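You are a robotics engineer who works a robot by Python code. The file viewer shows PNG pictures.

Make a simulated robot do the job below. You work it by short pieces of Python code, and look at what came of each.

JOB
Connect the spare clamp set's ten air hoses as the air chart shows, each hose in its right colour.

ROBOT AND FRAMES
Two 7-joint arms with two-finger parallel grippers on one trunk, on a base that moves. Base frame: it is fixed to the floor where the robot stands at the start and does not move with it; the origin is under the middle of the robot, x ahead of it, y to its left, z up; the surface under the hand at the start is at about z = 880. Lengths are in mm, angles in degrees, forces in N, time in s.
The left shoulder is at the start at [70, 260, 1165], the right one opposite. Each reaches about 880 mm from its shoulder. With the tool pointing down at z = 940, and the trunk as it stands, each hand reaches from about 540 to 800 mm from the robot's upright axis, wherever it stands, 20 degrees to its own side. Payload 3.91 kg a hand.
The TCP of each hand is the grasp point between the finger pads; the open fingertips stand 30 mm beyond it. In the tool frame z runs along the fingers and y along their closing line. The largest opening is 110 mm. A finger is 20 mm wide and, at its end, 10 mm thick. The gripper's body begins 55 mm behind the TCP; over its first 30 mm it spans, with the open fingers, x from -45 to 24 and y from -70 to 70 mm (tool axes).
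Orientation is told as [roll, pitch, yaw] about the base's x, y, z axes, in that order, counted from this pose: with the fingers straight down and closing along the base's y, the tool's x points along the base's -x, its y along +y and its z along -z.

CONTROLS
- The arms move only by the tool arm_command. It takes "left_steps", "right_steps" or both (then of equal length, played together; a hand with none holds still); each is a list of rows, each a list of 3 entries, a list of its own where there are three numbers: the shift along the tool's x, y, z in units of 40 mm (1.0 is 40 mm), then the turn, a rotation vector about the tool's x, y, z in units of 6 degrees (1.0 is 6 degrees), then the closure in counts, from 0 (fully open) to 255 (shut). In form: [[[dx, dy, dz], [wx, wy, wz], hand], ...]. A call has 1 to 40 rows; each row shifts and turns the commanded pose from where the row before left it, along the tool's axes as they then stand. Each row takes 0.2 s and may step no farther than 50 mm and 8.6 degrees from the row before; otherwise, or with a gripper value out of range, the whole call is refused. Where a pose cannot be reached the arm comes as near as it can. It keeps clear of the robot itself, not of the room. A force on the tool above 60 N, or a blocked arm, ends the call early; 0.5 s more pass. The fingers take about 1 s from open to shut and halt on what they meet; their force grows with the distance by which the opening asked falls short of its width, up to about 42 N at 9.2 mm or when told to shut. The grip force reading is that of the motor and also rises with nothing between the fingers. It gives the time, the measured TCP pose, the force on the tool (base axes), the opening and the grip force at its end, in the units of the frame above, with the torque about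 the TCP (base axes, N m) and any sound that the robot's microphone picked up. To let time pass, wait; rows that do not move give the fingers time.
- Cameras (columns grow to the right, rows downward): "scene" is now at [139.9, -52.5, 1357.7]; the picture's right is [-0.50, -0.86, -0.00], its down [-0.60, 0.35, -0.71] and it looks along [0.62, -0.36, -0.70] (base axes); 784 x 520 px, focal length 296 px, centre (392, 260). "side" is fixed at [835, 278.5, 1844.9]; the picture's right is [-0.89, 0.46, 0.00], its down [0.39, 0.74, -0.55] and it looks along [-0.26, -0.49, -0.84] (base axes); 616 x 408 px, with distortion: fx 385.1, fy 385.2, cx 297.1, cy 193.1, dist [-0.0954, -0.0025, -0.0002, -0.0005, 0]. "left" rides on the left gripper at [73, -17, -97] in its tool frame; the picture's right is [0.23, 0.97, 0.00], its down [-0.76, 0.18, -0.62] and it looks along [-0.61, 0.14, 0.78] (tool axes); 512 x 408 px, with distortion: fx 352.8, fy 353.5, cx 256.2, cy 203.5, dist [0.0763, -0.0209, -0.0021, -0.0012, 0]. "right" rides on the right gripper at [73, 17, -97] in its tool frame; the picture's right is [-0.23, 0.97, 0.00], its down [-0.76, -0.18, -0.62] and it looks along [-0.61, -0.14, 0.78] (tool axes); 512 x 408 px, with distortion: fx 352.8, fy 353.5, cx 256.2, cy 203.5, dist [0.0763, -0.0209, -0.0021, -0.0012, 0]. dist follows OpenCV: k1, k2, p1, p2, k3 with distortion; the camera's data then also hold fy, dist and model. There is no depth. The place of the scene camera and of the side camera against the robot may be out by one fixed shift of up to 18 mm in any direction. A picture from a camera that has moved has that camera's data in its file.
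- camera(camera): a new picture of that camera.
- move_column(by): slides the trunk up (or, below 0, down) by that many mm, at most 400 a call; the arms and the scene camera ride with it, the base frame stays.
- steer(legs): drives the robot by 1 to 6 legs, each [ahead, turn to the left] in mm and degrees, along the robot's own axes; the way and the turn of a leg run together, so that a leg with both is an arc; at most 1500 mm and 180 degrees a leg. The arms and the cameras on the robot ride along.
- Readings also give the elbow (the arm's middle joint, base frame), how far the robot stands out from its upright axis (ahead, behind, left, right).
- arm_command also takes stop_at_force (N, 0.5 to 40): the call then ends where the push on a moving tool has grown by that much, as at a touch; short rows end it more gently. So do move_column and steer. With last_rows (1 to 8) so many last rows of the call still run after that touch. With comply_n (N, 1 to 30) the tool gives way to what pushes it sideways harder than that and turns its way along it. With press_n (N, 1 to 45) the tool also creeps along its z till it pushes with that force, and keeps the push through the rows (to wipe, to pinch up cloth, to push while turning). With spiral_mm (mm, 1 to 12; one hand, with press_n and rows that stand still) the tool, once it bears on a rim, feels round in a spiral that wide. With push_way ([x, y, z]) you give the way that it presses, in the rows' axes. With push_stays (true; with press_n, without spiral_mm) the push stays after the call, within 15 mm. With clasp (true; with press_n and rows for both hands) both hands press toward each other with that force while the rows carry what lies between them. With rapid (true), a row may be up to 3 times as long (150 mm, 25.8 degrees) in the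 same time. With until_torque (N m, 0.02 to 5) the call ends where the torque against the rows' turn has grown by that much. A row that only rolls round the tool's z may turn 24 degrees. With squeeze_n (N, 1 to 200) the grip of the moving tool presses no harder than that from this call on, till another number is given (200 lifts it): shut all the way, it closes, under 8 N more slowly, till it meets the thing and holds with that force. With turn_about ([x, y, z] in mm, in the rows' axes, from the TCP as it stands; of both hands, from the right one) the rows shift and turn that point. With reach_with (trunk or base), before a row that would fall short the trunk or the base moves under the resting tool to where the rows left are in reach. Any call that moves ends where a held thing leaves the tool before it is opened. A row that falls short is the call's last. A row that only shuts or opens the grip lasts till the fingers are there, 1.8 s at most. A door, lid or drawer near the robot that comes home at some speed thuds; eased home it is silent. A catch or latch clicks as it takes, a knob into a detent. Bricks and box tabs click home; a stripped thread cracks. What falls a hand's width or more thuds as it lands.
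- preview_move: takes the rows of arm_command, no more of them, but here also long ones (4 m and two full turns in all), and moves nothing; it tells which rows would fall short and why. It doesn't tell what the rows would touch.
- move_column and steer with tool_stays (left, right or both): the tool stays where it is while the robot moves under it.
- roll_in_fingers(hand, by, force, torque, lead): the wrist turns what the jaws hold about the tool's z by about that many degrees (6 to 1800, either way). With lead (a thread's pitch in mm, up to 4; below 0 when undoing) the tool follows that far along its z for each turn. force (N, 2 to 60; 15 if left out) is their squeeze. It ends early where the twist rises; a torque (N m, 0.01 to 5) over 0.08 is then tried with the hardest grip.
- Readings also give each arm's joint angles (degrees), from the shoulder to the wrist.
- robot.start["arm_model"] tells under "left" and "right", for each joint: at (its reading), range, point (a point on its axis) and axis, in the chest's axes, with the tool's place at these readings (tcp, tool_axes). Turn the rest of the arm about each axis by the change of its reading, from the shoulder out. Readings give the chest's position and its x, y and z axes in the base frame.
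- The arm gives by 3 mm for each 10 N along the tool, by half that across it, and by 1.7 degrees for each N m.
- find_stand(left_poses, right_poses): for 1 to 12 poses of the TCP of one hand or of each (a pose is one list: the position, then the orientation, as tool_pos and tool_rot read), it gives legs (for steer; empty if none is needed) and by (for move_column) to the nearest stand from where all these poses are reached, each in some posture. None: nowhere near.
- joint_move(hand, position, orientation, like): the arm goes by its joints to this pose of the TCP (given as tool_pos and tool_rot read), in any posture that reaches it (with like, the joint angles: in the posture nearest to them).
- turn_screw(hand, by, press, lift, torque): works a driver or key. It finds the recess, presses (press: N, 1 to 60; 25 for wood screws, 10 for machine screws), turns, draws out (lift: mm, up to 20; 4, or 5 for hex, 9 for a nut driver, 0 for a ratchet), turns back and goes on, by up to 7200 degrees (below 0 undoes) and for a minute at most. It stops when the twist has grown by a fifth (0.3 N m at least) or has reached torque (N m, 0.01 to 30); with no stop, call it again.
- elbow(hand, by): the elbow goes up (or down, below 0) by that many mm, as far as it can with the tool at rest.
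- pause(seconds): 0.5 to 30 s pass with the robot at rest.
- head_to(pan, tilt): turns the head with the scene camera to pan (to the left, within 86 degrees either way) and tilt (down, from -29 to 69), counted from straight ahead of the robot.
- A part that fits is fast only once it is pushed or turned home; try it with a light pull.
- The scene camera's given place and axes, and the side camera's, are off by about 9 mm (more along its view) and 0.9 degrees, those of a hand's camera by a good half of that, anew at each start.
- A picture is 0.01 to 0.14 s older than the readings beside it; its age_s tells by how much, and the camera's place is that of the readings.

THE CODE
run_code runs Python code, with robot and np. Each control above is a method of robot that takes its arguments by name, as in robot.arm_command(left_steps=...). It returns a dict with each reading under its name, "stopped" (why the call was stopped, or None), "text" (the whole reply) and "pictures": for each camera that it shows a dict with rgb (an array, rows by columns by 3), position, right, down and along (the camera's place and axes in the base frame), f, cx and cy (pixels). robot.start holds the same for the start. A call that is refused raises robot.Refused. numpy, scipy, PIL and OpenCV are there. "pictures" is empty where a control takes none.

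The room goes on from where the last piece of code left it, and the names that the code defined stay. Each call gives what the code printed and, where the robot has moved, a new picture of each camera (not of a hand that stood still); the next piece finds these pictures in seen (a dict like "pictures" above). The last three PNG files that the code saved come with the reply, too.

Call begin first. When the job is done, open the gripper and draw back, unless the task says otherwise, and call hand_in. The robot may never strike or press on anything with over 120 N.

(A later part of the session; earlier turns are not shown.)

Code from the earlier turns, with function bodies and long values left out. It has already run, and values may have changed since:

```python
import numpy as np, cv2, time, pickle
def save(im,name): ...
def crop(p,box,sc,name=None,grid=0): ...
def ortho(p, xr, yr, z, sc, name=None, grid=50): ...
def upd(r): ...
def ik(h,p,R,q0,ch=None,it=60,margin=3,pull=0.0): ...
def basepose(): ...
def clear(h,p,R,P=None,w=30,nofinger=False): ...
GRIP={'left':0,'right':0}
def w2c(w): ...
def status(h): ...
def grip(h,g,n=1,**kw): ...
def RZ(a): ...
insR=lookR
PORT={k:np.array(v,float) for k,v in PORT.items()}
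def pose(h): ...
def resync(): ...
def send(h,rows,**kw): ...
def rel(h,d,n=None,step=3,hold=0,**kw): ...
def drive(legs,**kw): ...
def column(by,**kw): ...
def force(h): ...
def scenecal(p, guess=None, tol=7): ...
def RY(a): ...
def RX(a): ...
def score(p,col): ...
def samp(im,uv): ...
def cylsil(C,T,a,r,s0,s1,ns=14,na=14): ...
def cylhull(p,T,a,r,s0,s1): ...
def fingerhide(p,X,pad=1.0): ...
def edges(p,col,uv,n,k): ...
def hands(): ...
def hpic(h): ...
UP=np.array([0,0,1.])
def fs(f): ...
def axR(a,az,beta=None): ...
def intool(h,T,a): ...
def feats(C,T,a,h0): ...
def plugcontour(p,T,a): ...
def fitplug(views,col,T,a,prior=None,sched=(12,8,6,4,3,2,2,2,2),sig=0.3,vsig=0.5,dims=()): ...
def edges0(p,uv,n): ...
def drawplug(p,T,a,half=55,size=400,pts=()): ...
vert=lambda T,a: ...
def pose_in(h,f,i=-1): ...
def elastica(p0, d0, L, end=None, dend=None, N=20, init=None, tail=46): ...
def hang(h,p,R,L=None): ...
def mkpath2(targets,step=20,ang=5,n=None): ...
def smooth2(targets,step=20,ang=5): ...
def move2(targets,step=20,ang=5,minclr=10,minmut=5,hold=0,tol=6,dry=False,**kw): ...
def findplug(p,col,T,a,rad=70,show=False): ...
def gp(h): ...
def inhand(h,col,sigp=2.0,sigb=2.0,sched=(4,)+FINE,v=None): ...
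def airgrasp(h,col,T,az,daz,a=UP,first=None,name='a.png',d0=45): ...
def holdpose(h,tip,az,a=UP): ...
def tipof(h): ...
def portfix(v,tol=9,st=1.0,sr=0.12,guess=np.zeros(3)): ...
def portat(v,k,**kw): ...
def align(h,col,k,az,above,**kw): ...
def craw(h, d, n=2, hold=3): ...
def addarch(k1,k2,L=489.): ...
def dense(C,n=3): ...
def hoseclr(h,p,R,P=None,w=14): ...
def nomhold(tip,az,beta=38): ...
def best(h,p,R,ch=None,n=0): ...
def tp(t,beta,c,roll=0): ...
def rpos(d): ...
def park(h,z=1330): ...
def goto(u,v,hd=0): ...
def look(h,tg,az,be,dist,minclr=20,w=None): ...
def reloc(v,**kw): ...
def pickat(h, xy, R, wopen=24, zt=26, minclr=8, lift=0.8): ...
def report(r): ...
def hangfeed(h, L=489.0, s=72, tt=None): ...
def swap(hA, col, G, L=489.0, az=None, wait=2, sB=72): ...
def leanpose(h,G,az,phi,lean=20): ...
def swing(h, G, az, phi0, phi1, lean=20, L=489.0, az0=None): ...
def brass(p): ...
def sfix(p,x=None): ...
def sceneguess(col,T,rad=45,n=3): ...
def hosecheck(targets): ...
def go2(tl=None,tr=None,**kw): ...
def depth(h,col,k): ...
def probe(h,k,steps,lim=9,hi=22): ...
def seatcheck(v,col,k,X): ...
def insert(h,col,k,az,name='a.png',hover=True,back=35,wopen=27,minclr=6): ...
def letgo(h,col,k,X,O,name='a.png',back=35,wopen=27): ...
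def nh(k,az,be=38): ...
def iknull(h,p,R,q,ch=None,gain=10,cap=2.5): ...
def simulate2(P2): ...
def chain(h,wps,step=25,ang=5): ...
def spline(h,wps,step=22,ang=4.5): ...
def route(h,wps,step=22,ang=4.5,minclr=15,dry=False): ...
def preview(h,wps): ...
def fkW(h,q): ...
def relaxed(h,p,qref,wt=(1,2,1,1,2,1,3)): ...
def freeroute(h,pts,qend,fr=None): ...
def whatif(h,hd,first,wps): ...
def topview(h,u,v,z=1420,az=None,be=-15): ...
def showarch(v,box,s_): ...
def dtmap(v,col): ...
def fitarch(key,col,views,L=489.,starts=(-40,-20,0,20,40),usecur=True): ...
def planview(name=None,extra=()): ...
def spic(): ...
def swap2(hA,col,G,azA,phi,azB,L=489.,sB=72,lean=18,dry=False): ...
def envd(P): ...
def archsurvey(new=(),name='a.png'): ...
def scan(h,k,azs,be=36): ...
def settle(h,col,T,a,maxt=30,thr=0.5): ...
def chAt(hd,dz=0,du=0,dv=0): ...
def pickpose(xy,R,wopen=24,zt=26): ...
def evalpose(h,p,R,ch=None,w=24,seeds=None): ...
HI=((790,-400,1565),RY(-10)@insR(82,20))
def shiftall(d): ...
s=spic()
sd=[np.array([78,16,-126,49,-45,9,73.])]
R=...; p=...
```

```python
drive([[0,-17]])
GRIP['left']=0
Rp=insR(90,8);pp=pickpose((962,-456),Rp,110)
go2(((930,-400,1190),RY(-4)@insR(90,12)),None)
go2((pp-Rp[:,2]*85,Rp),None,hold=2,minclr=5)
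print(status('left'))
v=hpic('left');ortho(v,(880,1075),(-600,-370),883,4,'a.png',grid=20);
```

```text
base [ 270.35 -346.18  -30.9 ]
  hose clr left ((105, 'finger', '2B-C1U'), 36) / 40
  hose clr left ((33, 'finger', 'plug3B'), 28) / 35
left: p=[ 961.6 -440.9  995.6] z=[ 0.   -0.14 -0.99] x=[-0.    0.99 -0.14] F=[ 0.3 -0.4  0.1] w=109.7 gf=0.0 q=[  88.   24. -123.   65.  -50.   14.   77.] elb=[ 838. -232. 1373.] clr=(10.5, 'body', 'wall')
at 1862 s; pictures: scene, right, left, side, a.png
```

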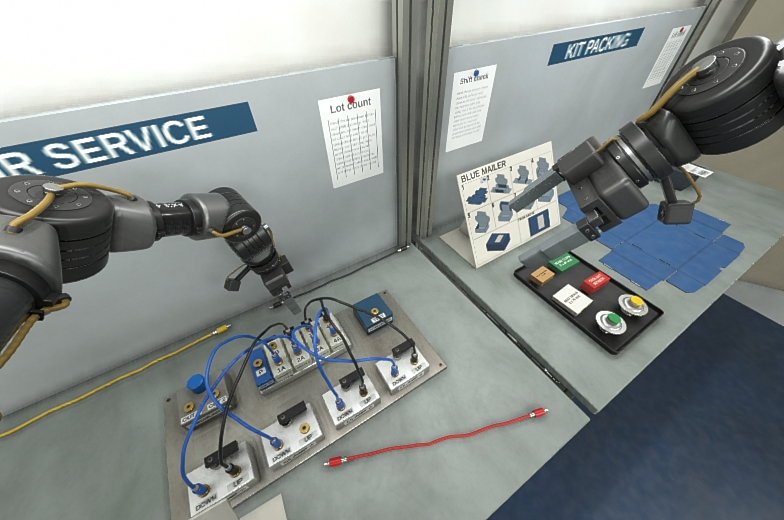

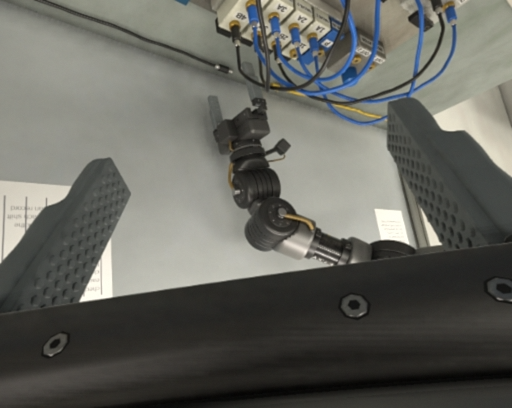

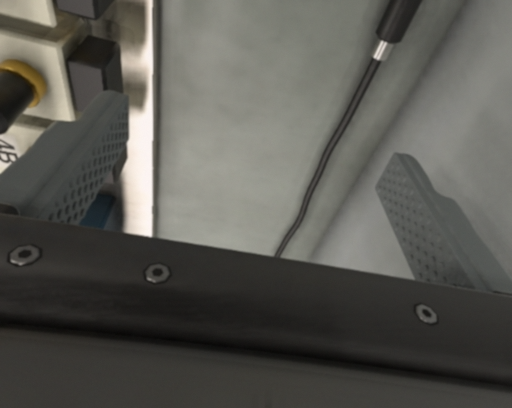

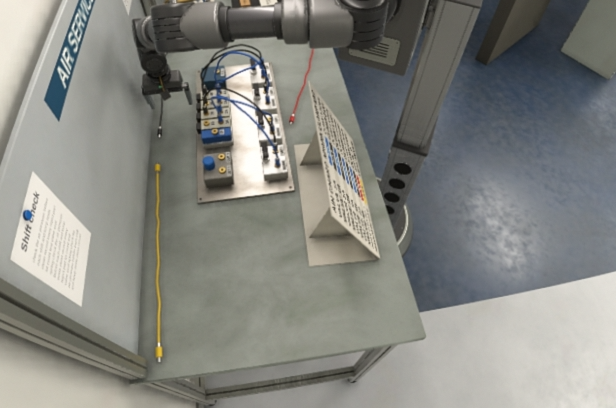

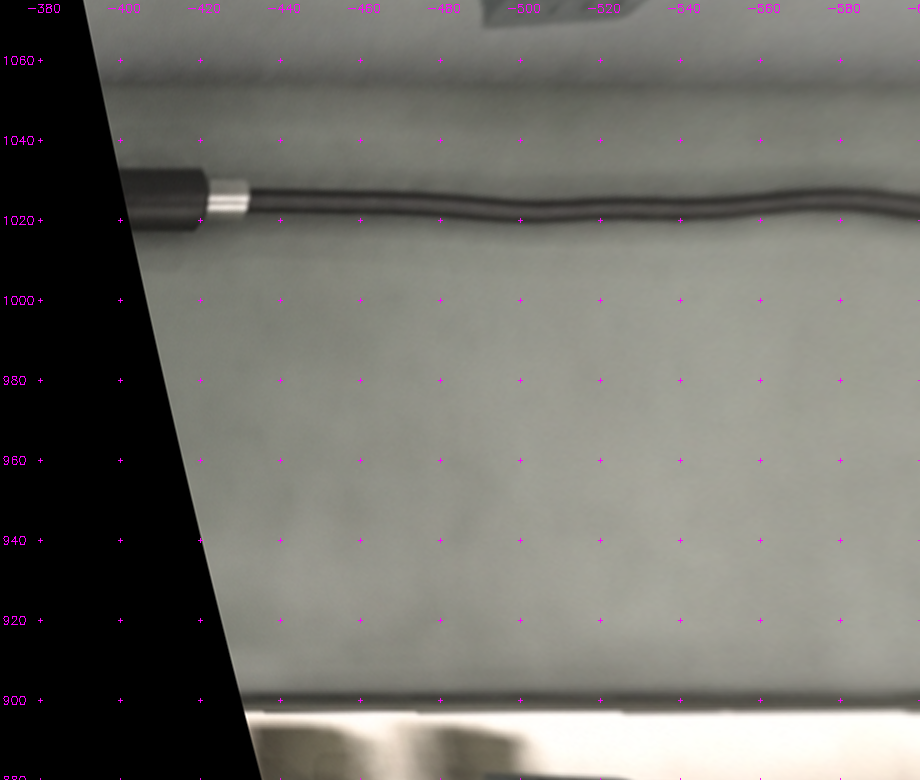

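```python
Rp=insR(90,6);pp=pickpose((975.5,-458),Rp,110)
move2({'left':(pp+[0,0,45],Rp)},step=10,minclr=-5);move2({'left':(pp+[0,0,10],Rp)},step=6,hold=1,minclr=-5)
v=hpic('left');print(status('left'))
r=rel('left',(0,0,-15),n=10,stop_at_force=3);print(r['stopped'],(pose('left')[0]-pp).round(1))
rel('left',(0,0,0.6));v2=hpic('left')
save(np.hstack([crop(v,(280,40,512,280),2.5),crop(v2,(280,40,512,280),2.5)]),'a.png')
```

```text
left: p=[ 975.5 -455.8  921.2] z=[-0.   -0.1  -0.99] x=[ 0.    0.99 -0.1 ] F=[ 0.2  0.6 -0.1] w=109.7 gf=0.1 q=[  78.   13. -128.   40.  -47.   23.   71.] elb=[ 809. -296. 1304.] clr=(-3.7, 'body', 'wall')
stopped in row 9 (left hand): the force on the tool changed by as much as was asked; the commanded pose now lies on the row's line, as far along as the tool got [ 0.8 -0.5 -0.5]
at 1870 s; pictures: scene, left, side, a.png
```

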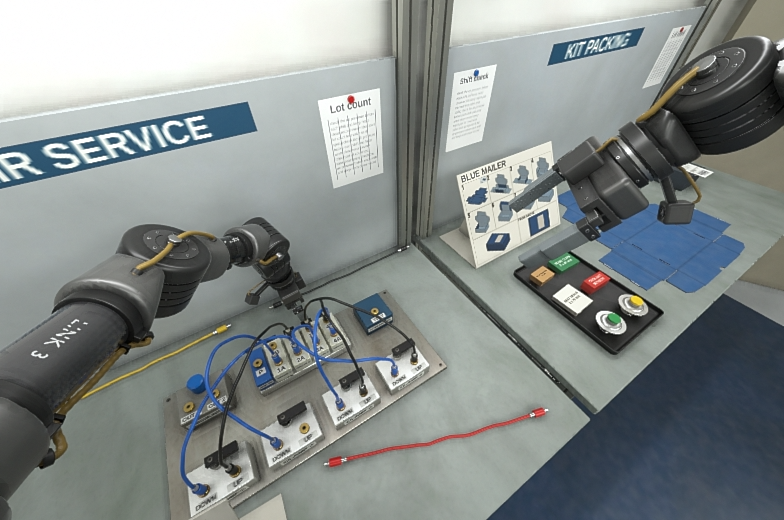

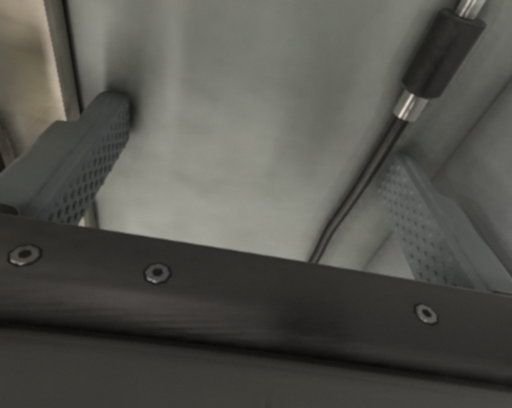

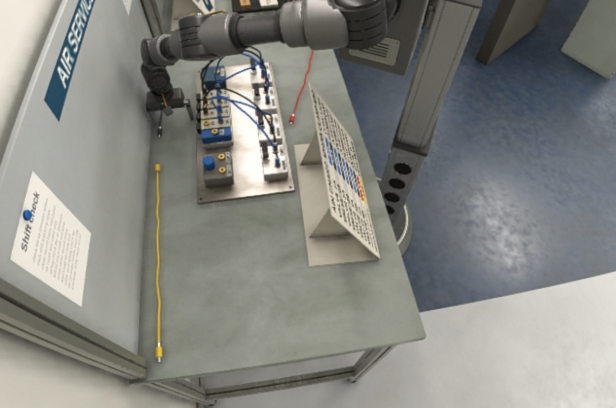

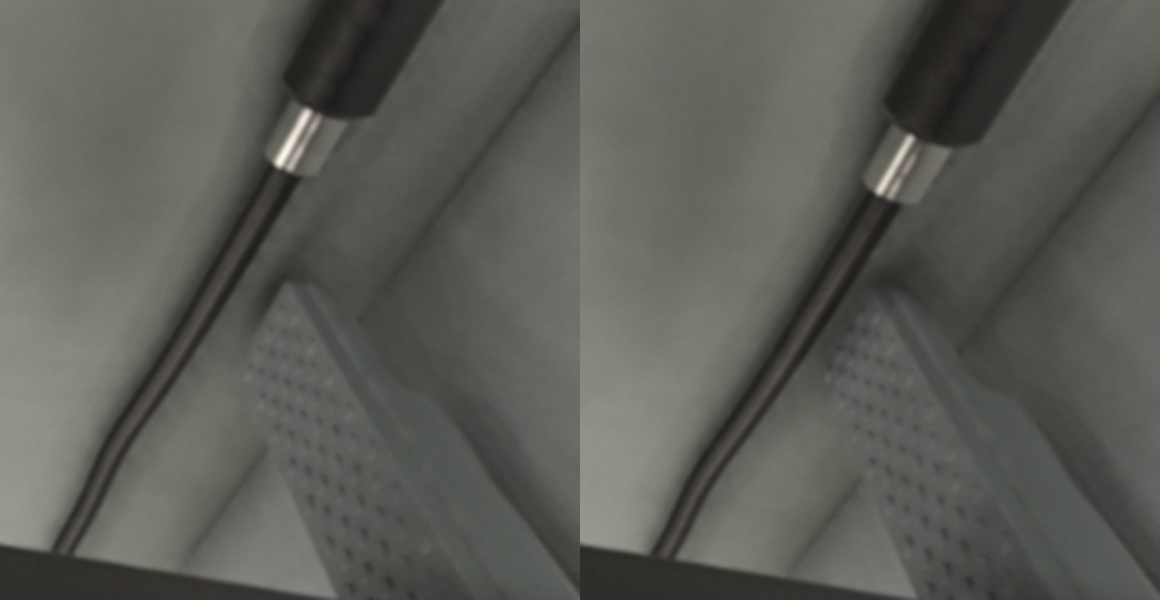

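```python
send('left',[[[0,0,0],[0,0,0],int(g)] for g in np.linspace(15,215,12)]+[[[0,0,0],[0,0,0],215]]*2,gain=0);GRIP['left']=215
v=hpic('left')
grip('left',255,n=4);print(status('left'));v2=hpic('left')
save(np.hstack([crop(v,(150,0,380,250),2.5),crop(v2,(150,0,380,250),2.5)]),'a.png')
```

```text
left: p=[ 976.4 -455.7  911.1] z=[-0.   -0.1  -0.99] x=[-0.    0.99 -0.1 ] F=[1.  0.6 0.3] w=4.7 gf=42.4 q=[  76.   12. -128.   37.  -46.   23.   71.] elb=[ 805. -297. 1294.] clr=(-4.6, 'body', 'wall')
at 1877 s; pictures: scene, left, side, a.png
```

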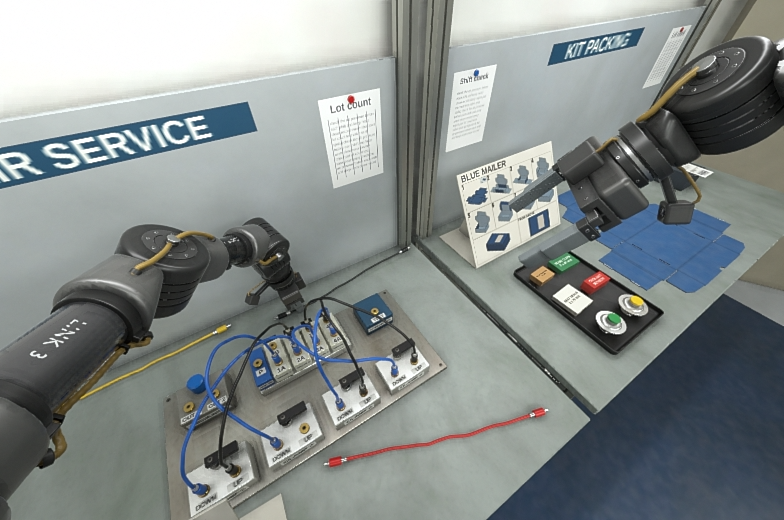

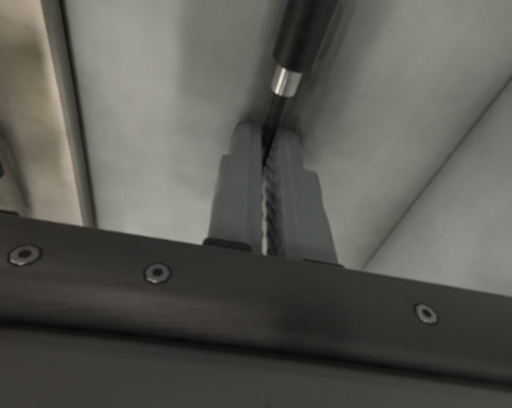

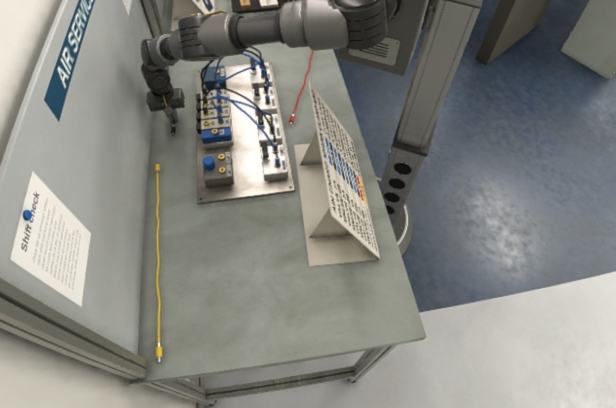

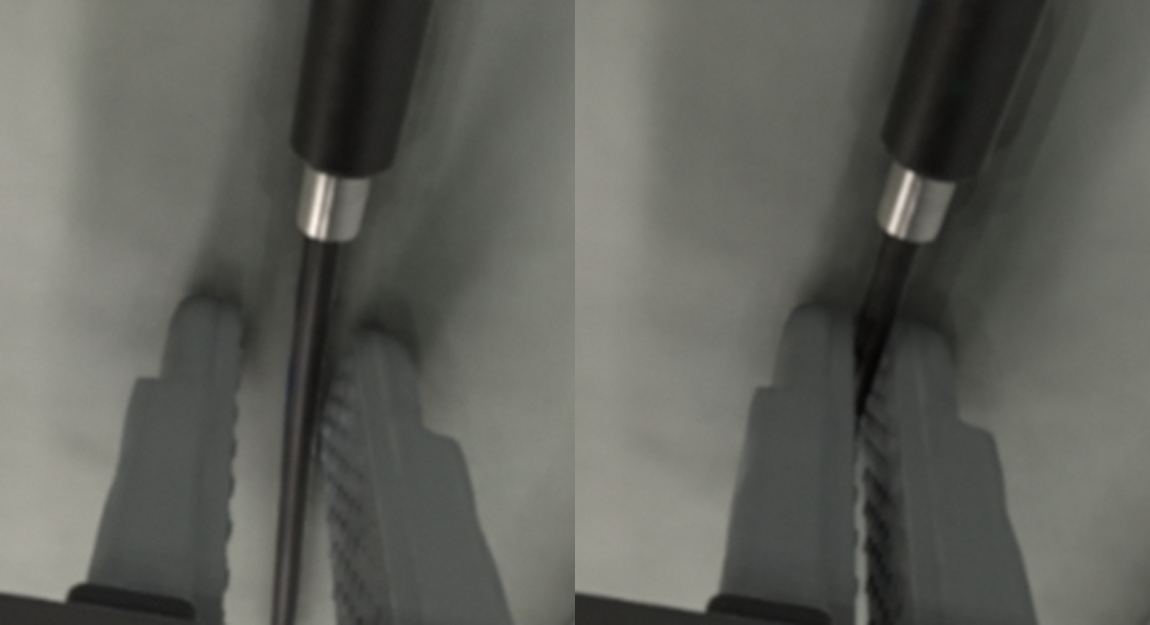

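```python
c0=np.r_[basepose()[:2],0];Z=RZ(-17);HI2=(Z@(np.array(HI[0],float)-c0)+c0,Z@HI[1])
wps=[((968,-455,1000),RY(-4)@insR(90,6)),((958,-455,1200),RY(-11)@insR(88,10)),((945,-462,1400),RY(-16)@insR(84,16)),((930,-467,1560),RY(-20)@insR(80,20)),((850,-515,1575),RY(-14)@insR(72,20)),HI2]
route('left',wps[:4],minclr=-6)
s=spic();save(s['rgb'],'a.png')
print(status('left'))
route('left',wps[4:],minclr=10)
drive([[0,17]])
for az in (-110,-120,-130,-140,-150,-160):
    p,R=nomhold(PORT['C2U']+[0,0,-12],az,38);q,e,P=ik('right',p,R,[77,28,-125,126,-14,-48,97.],margin=1);p2,R2=nomhold(PORT['C2U']+[0,0,60],az,38);q2,e2,P2=ik('right',p2,R2,q,margin=1)
    print(az,hoseclr('right',p,R,P),clear('right',p,R,P,14,True),clear('right',p2,R2,P2,14,True),q.round(),round(e,1))
for k in ('1B','P'):
  for az in (35,42,50,56,62,70):
    p,R=nomhold(PORT[k]+[0,0,-12],az,38);q,e,P=ik('left',p,R,[83,5,-122,50,-32,46,45.]);print(k,az,hoseclr('left',p,R,P),clear('left',p,R,P,14,True),q.round(),round(e,1))
```

```text
left: p=[ 929.8 -467.  1560.1] z=[ 0.27 -0.34 -0.9 ] x=[ 0.27  0.93 -0.26] F=[-0.2 -0.4 -0.8] w=4.9 gf=42.1 q=[ 146.   16. -127.   60.  -75.   46.   62.] elb=[ 699. -211. 1688.] clr=(61.7, 'body', 'wall')
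base [ 270.29 -345.99  -14.3 ]
-110 [(-7, 'wrist', '4A-C3D'), (6, 'wrist', '3A-C4D'), (9, 'wrist', '4B-C3U')] (29.8, 'body', 'levers') (77.4, 'body', 'chart') [  76.   10. -124.  109.  -17.  -27.   84.] 0.0
-120 [(-12, 'body', '4A-C3D'), (9, 'body', '3A-C4D'), (17, 'body', '4B-C3U')] (29.8, 'body', 'levers') (67.9, 'body', 'chart') [  75.    9. -123.  112.  -18.  -37.   92.] 0.0
-130 [(-5, 'body', '4A-C3D'), (10, 'body', '3A-C4D'), (13, 'body', '4B-C3U')] (31.6, 'body', 'levers') (59.5, 'body', 'chart') [  74.    7. -123.  114.  -20.  -47.  103.] 0.0
-140 [(-12, 'body', '4A-C3D'), (15, 'body', '3A-C4D'), (20, 'body', '4B-C3U')] (37.7, 'body', 'levers') (49.7, 'body', 'chart') [  73.    4. -122.  115.  -28.  -56.  118.] 0.1
-150 [(-9, 'body', '4A-C3D'), (24, 'body', '3A-C4D'), (28, 'finger', 'plugC2D')] (46.5, 'body', 'levers') (42.6, 'body', 'chart') [  66.    3. -112.  114.  -47.  -64.  134.] 0.0
-160 [(-12, 'body', '4A-C3D'), (27, 'finger', 'plugC2D'), (34, 'body', '3A-C4D')] (56.7, 'body', 'levers') (38.2, 'body', 'chart') [ 39.   4. -80. 111. -75. -80. 130.] 0.0
1B 35 [(20, 'finger', 'plug2B'), (23, 'finger', 'plug1A'), (28, 'body', '1A-C2D')] (28.7, 'j6', 'wall') [  85.    9. -138.   51.  -29.   60.   25.] 0.0
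1B 42 [(21, 'finger', 'plug2B'), (22, 'body', '1A-C2D'), (22, 'finger', 'plug1A')] (38.4, 'j6', 'wall') [  85.   13. -133.   56.  -30.   53.   29.] 0.0
1B 50 [(16, 'body', '1A-C2D'), (21, 'finger', 'plug1A'), (22, 'finger', 'plug2B')] (38.3, 'cam', 'knob') [  84.   18. -127.   62.  -32.   45.   34.] 0.0
1B 56 [(11, 'body', '1A-C2D'), (20, 'finger', 'plug1A'), (24, 'finger', 'plug2B')] (28.4, 'cam', 'knob') [  83.   21. -122.   66.  -32.   39.   38.] 0.0
1B 62 [(7, 'body', '1A-C2D'), (20, 'finger', 'plug1A'), (25, 'finger', 'plug2B')] (20.9, 'cam', 'knob') [  81.   25. -118.   70.  -33.   33.   42.] 0.0
1B 70 [(2, 'body', '1A-C2D'), (18, 'body', '2A-C1D'), (19, 'finger', 'plug1A')] (16.5, 'cam', 'knob') [  79.   28. -113.   76.  -33.   25.   48.] 0.0
P 35 [(24, 'finger', 'plug1A'), (29, 'body', '1A-C2D'), (50, 'body', '2B-C1U')] (35.4, 'body', 'knob') [  87.   17. -136.   65.  -31.   52.   23.] 0.0
P 42 [(25, 'finger', 'plug1A'), (29, 'body', '1A-C2D'), (52, 'body', '2A-C1D')] (29.6, 'cam', 'knob') [  86.   21. -131.   69.  -32.   46.   27.] 0.0
P 50 [(27, 'finger', 'plug1A'), (29, 'body', '1A-C2D'), (44, 'body', '2A-C1D')] (20.8, 'cam', 'knob') [  85.   26. -125.   73.  -33.   39.   33.] 0.0
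P 56 [(28, 'finger', 'plug1A'), (29, 'body', '1A-C2D'), (39, 'body', '2A-C1D')] (16.9, 'cam', 'knob') [  83.   29. -121.   77.  -33.   34.   37.] 0.1
P 62 [(28, 'body', '1A-C2D'), (30, 'finger', 'plug1A'), (33, 'body', '2A-C1D')] (16.5, 'cam', 'knob') [  82.   32. -118.   80.  -33.   28.   41.] 0.1
P 70 [(25, 'body', '2A-C1D'), (28, 'body', '1A-C2D'), (29, 'finger', 'plug1A')] (17.4, 'cam', 'knob') [  79.   36. -113.   85.  -33.   21.   47.] 0.1
at 1900 s; pictures: scene, right, left, side, a.png
```

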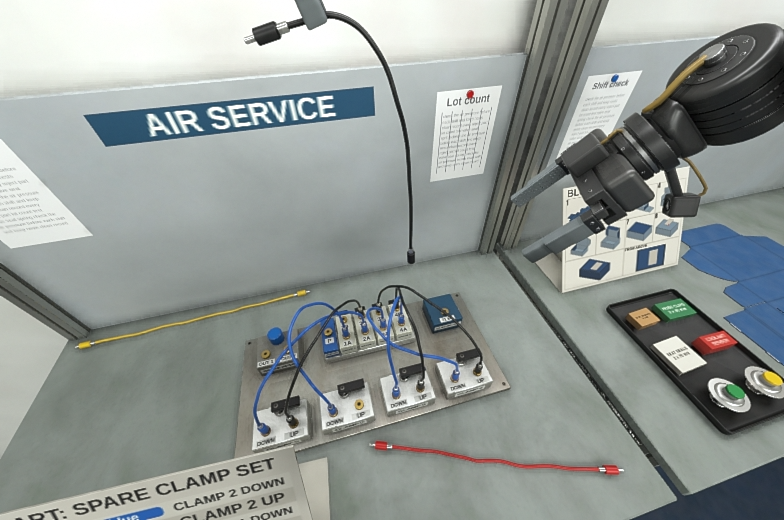

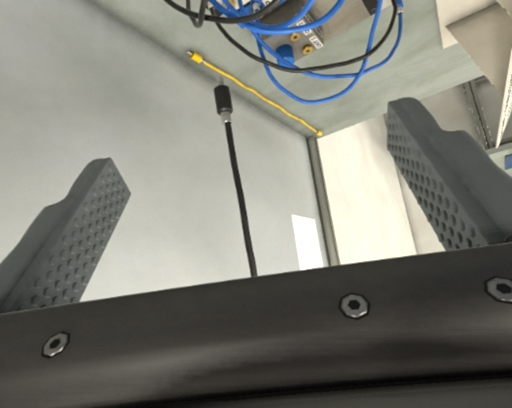

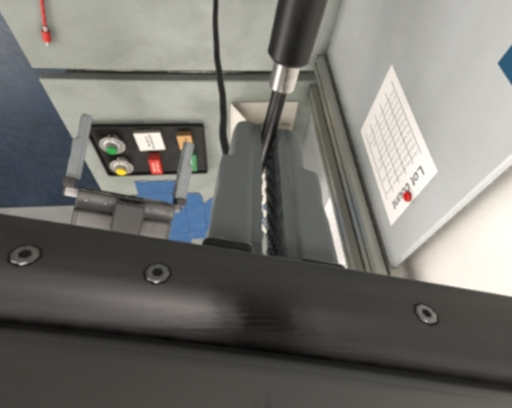

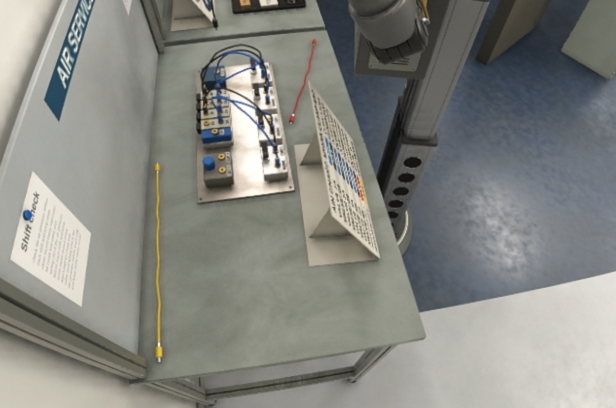

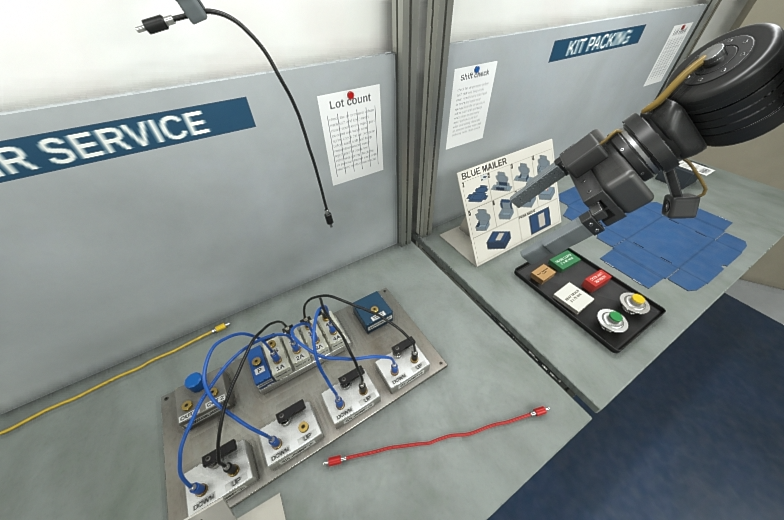

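```python
upd(robot.pause(seconds=15))
T,s=sceneguess('black',hangfeed('left',s=70)+[0,8,-10],rad=25);print(T,hangfeed('left',s=70))
GRIP['right']=w2c(60)
airgrasp('right','black',T,-105,-30,d0=60,name='b.png')
swap2('right','black',(725,-535,1515),-88,46,70,sB=70,dry=True)
```

```text
scene guess [[774.1, -502.4, 1171.7, 0.9], [774.1, -502.4, 1171.7, 0.9], [774.1, -502.4, 1171.7, 0.9]]
[ 774.12 -502.45 1171.74] [ 770.47 -514.22 1181.74]
  settled 11s spread 0.15 score 1.14 T=[ 780.8 -503.1 1171. ] a=[-0.16 -0.1   0.98] n=[56] med=0.22 inl=0.98
  settled 1s spread 0.34 score 1.0 T=[ 778.2 -499.7 1172.9] a=[-0.09 -0.2   0.97] n=[57] med=0.22 inl=0.96
  2 views T=[ 774.4 -507.9 1173. ] a=[0.02 0.04 1.  ] n=[64, 55] med=0.09 inl=0.97 0.3
  3 views T=[ 774.1 -507.7 1173.3] a=[0.02 0.03 1.  ] n=[64, 55, 62] med=0.1 inl=0.97 0.6
  in tool: centre [ 3.74  1.55 23.98] beta 37.8 ay -0.001
  inhand right: centre [ 4.71  0.57 24.05] beta 37.9 ay -0.000 tip [19.47  0.57 42.98] n=[43] med=0.15 inl=0.88
right: p=[ 772.3 -516.7 1219.7] z=[ 0.14  0.56 -0.81] x=[-0.22 -0.78 -0.58] F=[ 0.6 -0.8 -0.4] w=13.0 gf=42.1 q=[ 109.   26. -113.  104.  -35.   18.   88.] elb=[ 570. -834. 1501.] clr=(204.3, 'body', 'wall')
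{'right': {'err': 0.3, 'clr': (204.7, 'body', 'wall', 0), 'jm': 31, 'q': array([ 127.,   30., -106.,  100.,  -53.,   53.,   76.]), 'elb': array([ 506., -844., 1594.])}, 'left': {'err': 0.3, 'clr': (72.4, 'j6', 'wall', 17), 'jm': 14, 'q': array([ 130.,   22., -115.,   71.,  -56.,   61.,   64.]), 'elb': array([ 710.,  -69., 1615.])}, 'mut': (171.8, 'finger', 'body', 10)}
{'right': {'err': 0.3, 'clr': (148.3, 'j5', 'lamp', 28), 'jm': 14, 'q': array([ 147.,    5., -133.,   68.,  -53.,   92.,   65.]), 'elb': array([ 492., -681., 1700.])}, 'left': {'err': 0.3, 'clr': (103.9, 'j5', 'lamp', 0), 'jm': 14, 'q': array([ 95.,  38., -99.,  98., -25.,  33.,  74.]), 'elb': array([ 763.,   10., 1417.])}, 'mut': (85.5, 'finger', 'finger', 15)}
at 1943 s; pictures: scene, right, side, b.png
```

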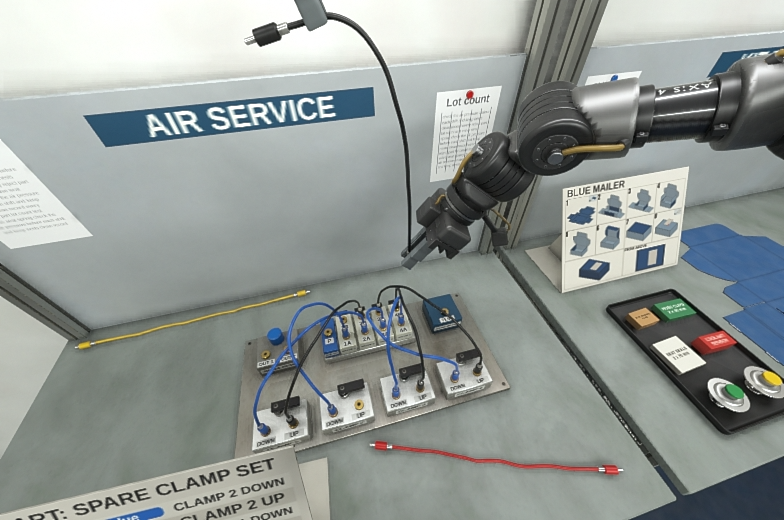

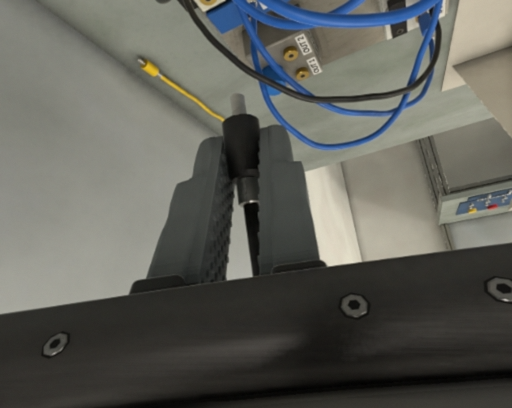

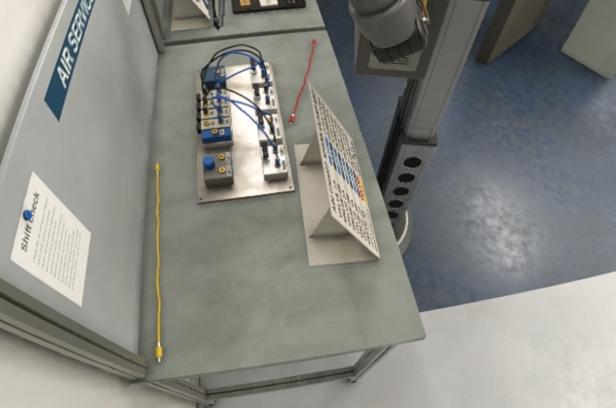

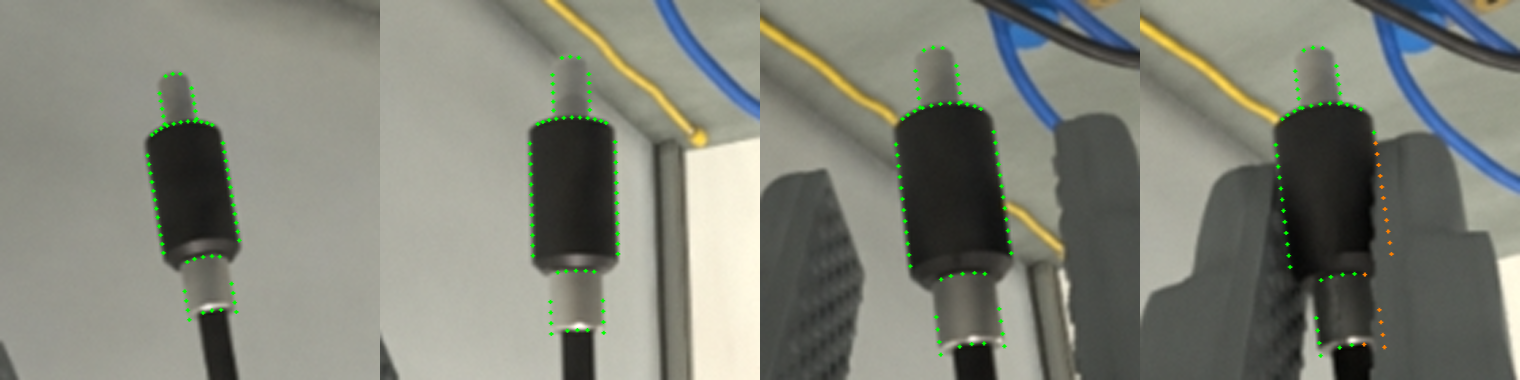

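```python
Tg=swap2('right','black',(725,-535,1515),-88,46,70,sB=70)
T,s=sceneguess('black',Tg,rad=35);print(Tg,T)
save(drawplug(s,T,UP,50,500),'b.png')
if np.linalg.norm(T-Tg)<30:
    airgrasp('left','black',(T+Tg)/2,78,30,d0=65)
```

```text
scene guess [[812.8, -451.7, 1177.6, 0.9], [812.8, -451.7, 1177.6, 0.9], [812.8, -451.7, 1177.6, 0.9]]
[ 806.4  -450.71 1177.64] [ 812.83 -451.75 1177.64]
  settled 12s spread 0.08 score 1.09 T=[ 820.3 -469.3 1171.7] a=[-0.01  0.1   0.99] n=[49] med=0.12 inl=0.82
  settled 33s spread 0.10 score 0.96 T=[ 808.8 -469.3 1172.2] a=[0.09 0.17 0.98] n=[55] med=0.15 inl=0.98
  2 views T=[ 809.9 -460.7 1174.1] a=[ 0.07 -0.07  0.99] n=[10, 62] med=0.14 inl=0.92 0.5
Traceback (most recent call last):
  File "code145", line 5, in <module>
    airgrasp('left','black',(T+Tg)/2,78,30,d0=65)
    ~~~~~~~~^^^^^^^^^^^^^^^^^^^^^^^^^^^^^^^^^^^^^
Stop: poor fit
at 2021 s; pictures: scene, right, left, side, b.png, a.png
```

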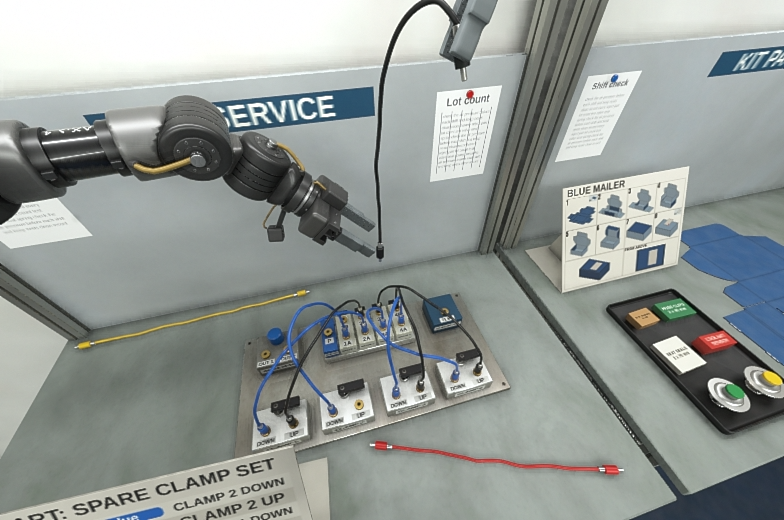

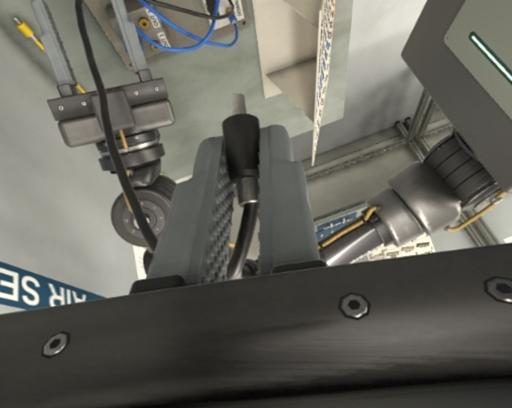

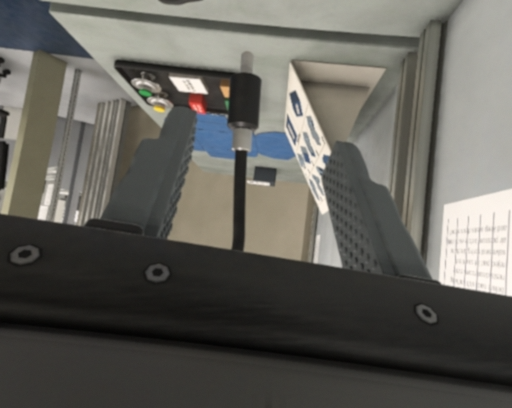

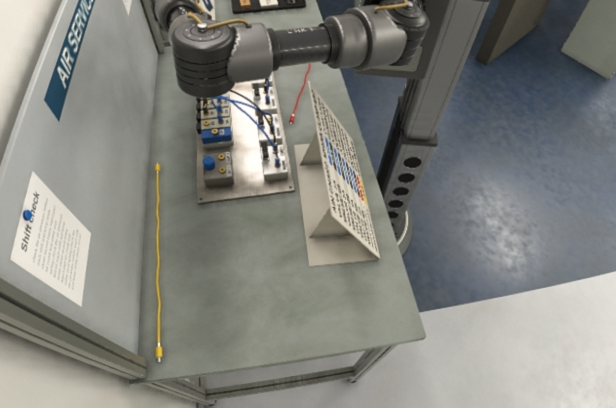

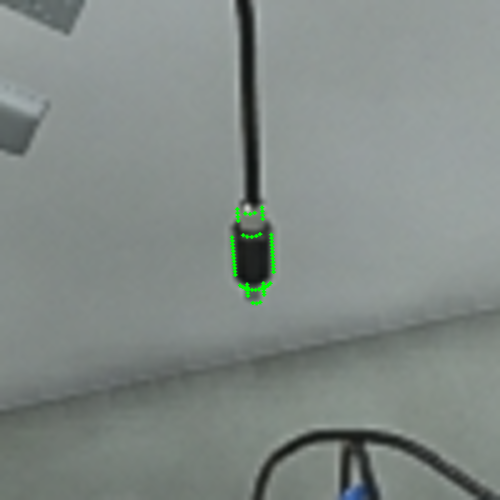

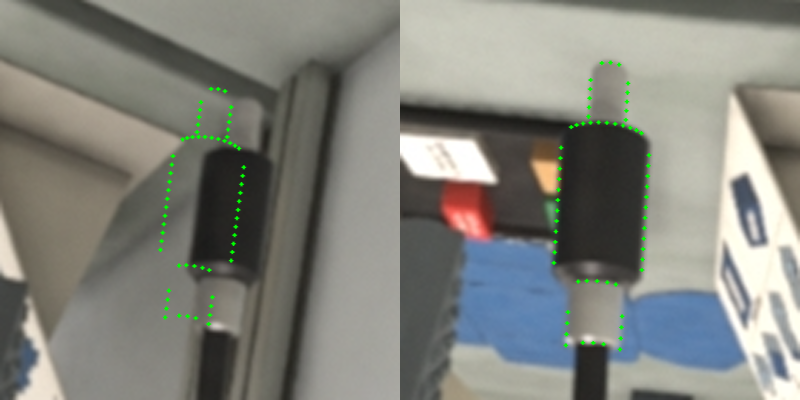

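```python
airgrasp('left','black',np.array([809.9,-460.7,1174.1]),78,30,d0=65)
```

```text
settled 2s spread 0.16 score 1.06 T=[ 815.2 -469.6 1170. ] a=[-0.03  0.13  0.99] n=[53] med=0.12 inl=0.92
  settled 2s spread 0.48 score 0.94 T=[ 809.9 -468.9 1172.5] a=[0.08 0.2  0.98] n=[55] med=0.19 inl=1.0
  2 views T=[ 810.8 -459.8 1173.2] a=[ 0.06 -0.08  0.99] n=[60, 57] med=0.16 inl=0.96 0.1
  3 views T=[ 810.6 -460.3 1173.1] a=[ 0.06 -0.07  1.  ] n=[60, 58, 59] med=0.13 inl=0.94 0.3
  in tool: centre [ 3.85  1.04 24.93] beta 37.5 ay -0.002
  inhand left: centre [ 4.17  1.17 23.89] beta 37.9 ay 0.000 tip [18.91  1.17 42.83] n=[38] med=0.15 inl=1.0
left: p=[ 814.8 -452.6 1218.8] z=[-0.18 -0.54 -0.82] x=[ 0.13  0.82 -0.56] F=[-0.3 -1.3  0. ] w=13.3 gf=41.7 q=[ 102.   23. -101.   94.  -49.   22.   84.] elb=[ 776.  -80. 1460.] clr=(139.2, 'j6', 'wall')
at 2044 s; pictures: scene, left, side, a.png
```

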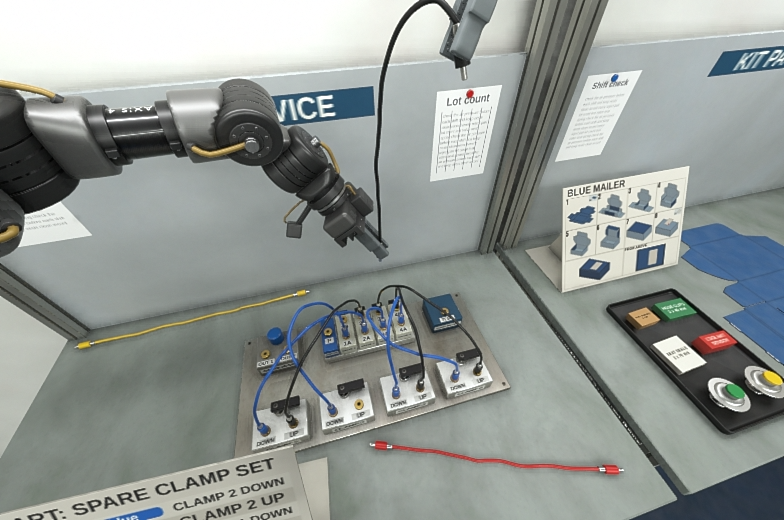

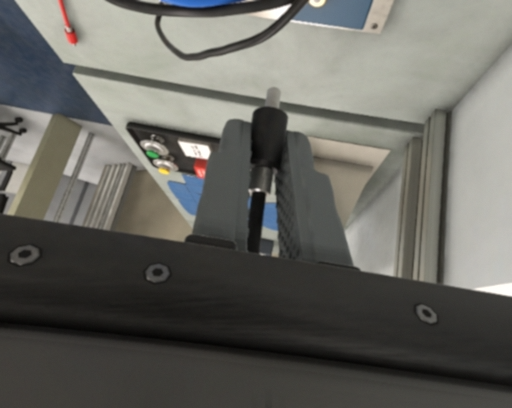

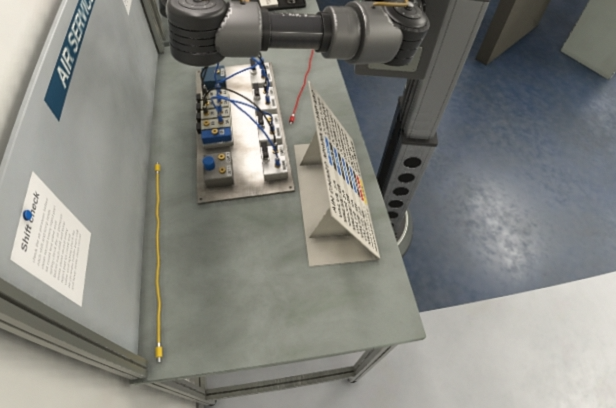

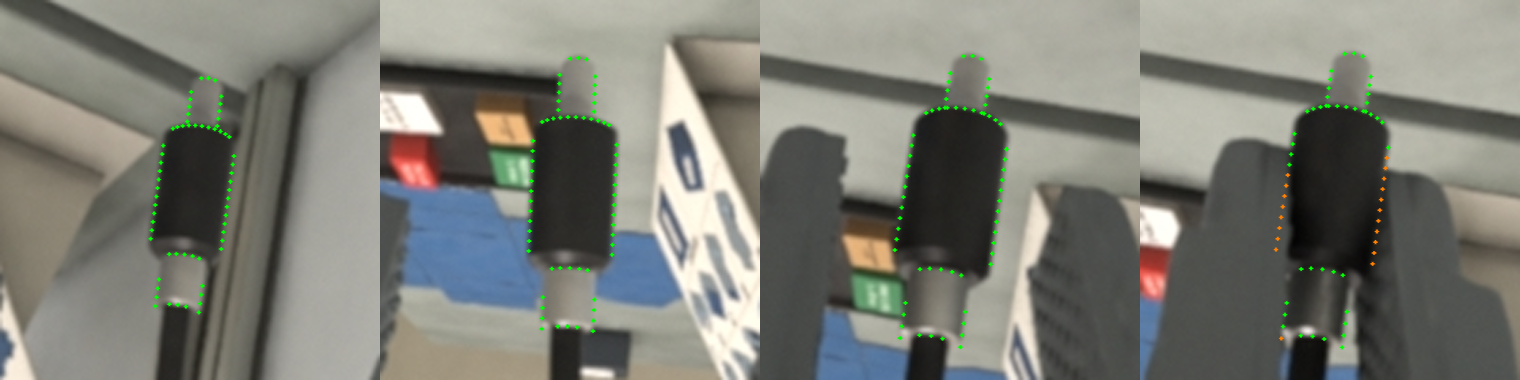

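```python
go2(holdpose('left',[858,-400,1170],60),holdpose('right',[670,-450,1300],-105))
go2(holdpose('left',[865,-366,1120],50),holdpose('right',[640,-385,1170],-122))
go2(holdpose('left',PORT['1B']+[5,0,70],47),holdpose('right',[632,-378,1100],-130))
go2(holdpose('left',PORT['1B']+[0,1,22],47),None,step=8,hold=2)
v,f,X=align('left','black','1B',47,22,tol=14,st=3)
save(drawplug(v,f['T'],f['a'],110,600,[X]),'a.png')
s=spic();crop(s,(200,230,460,460),4,'b.png');
```

```text
hose clr left ((86, 'finger', '4A-C3D'), 0) / 37
  hose clr right ((193, 'finger', '4A-C3D'), 36) / 37
  hose clr left ((71, 'finger', '1A-C2D'), 23) / 26
  hose clr right ((94, 'finger', '4A-C3D'), 24) / 26
  hose clr left ((24, 'finger', '1A-C2D'), 15) / 18
  hose clr right ((55, 'finger', '4A-C3D'), 16) / 18
  hose clr left ((13, 'body', '1A-C2D'), 7) / 10
  inhand left: centre [ 4.13  1.27 23.98] beta 37.8 ay 0.003 tip [18.85  1.21 42.93] n=[41] med=0.18 inl=0.93
  port 1B: shift [-0.03 -0.12  0.15] from ['1B'] err [0.]
  tip-port [ 0.27  1.15 22.02] tilt [ 0.2 -0. ]
at 2061 s; pictures: scene, right, left, side, a.png, b.png
```

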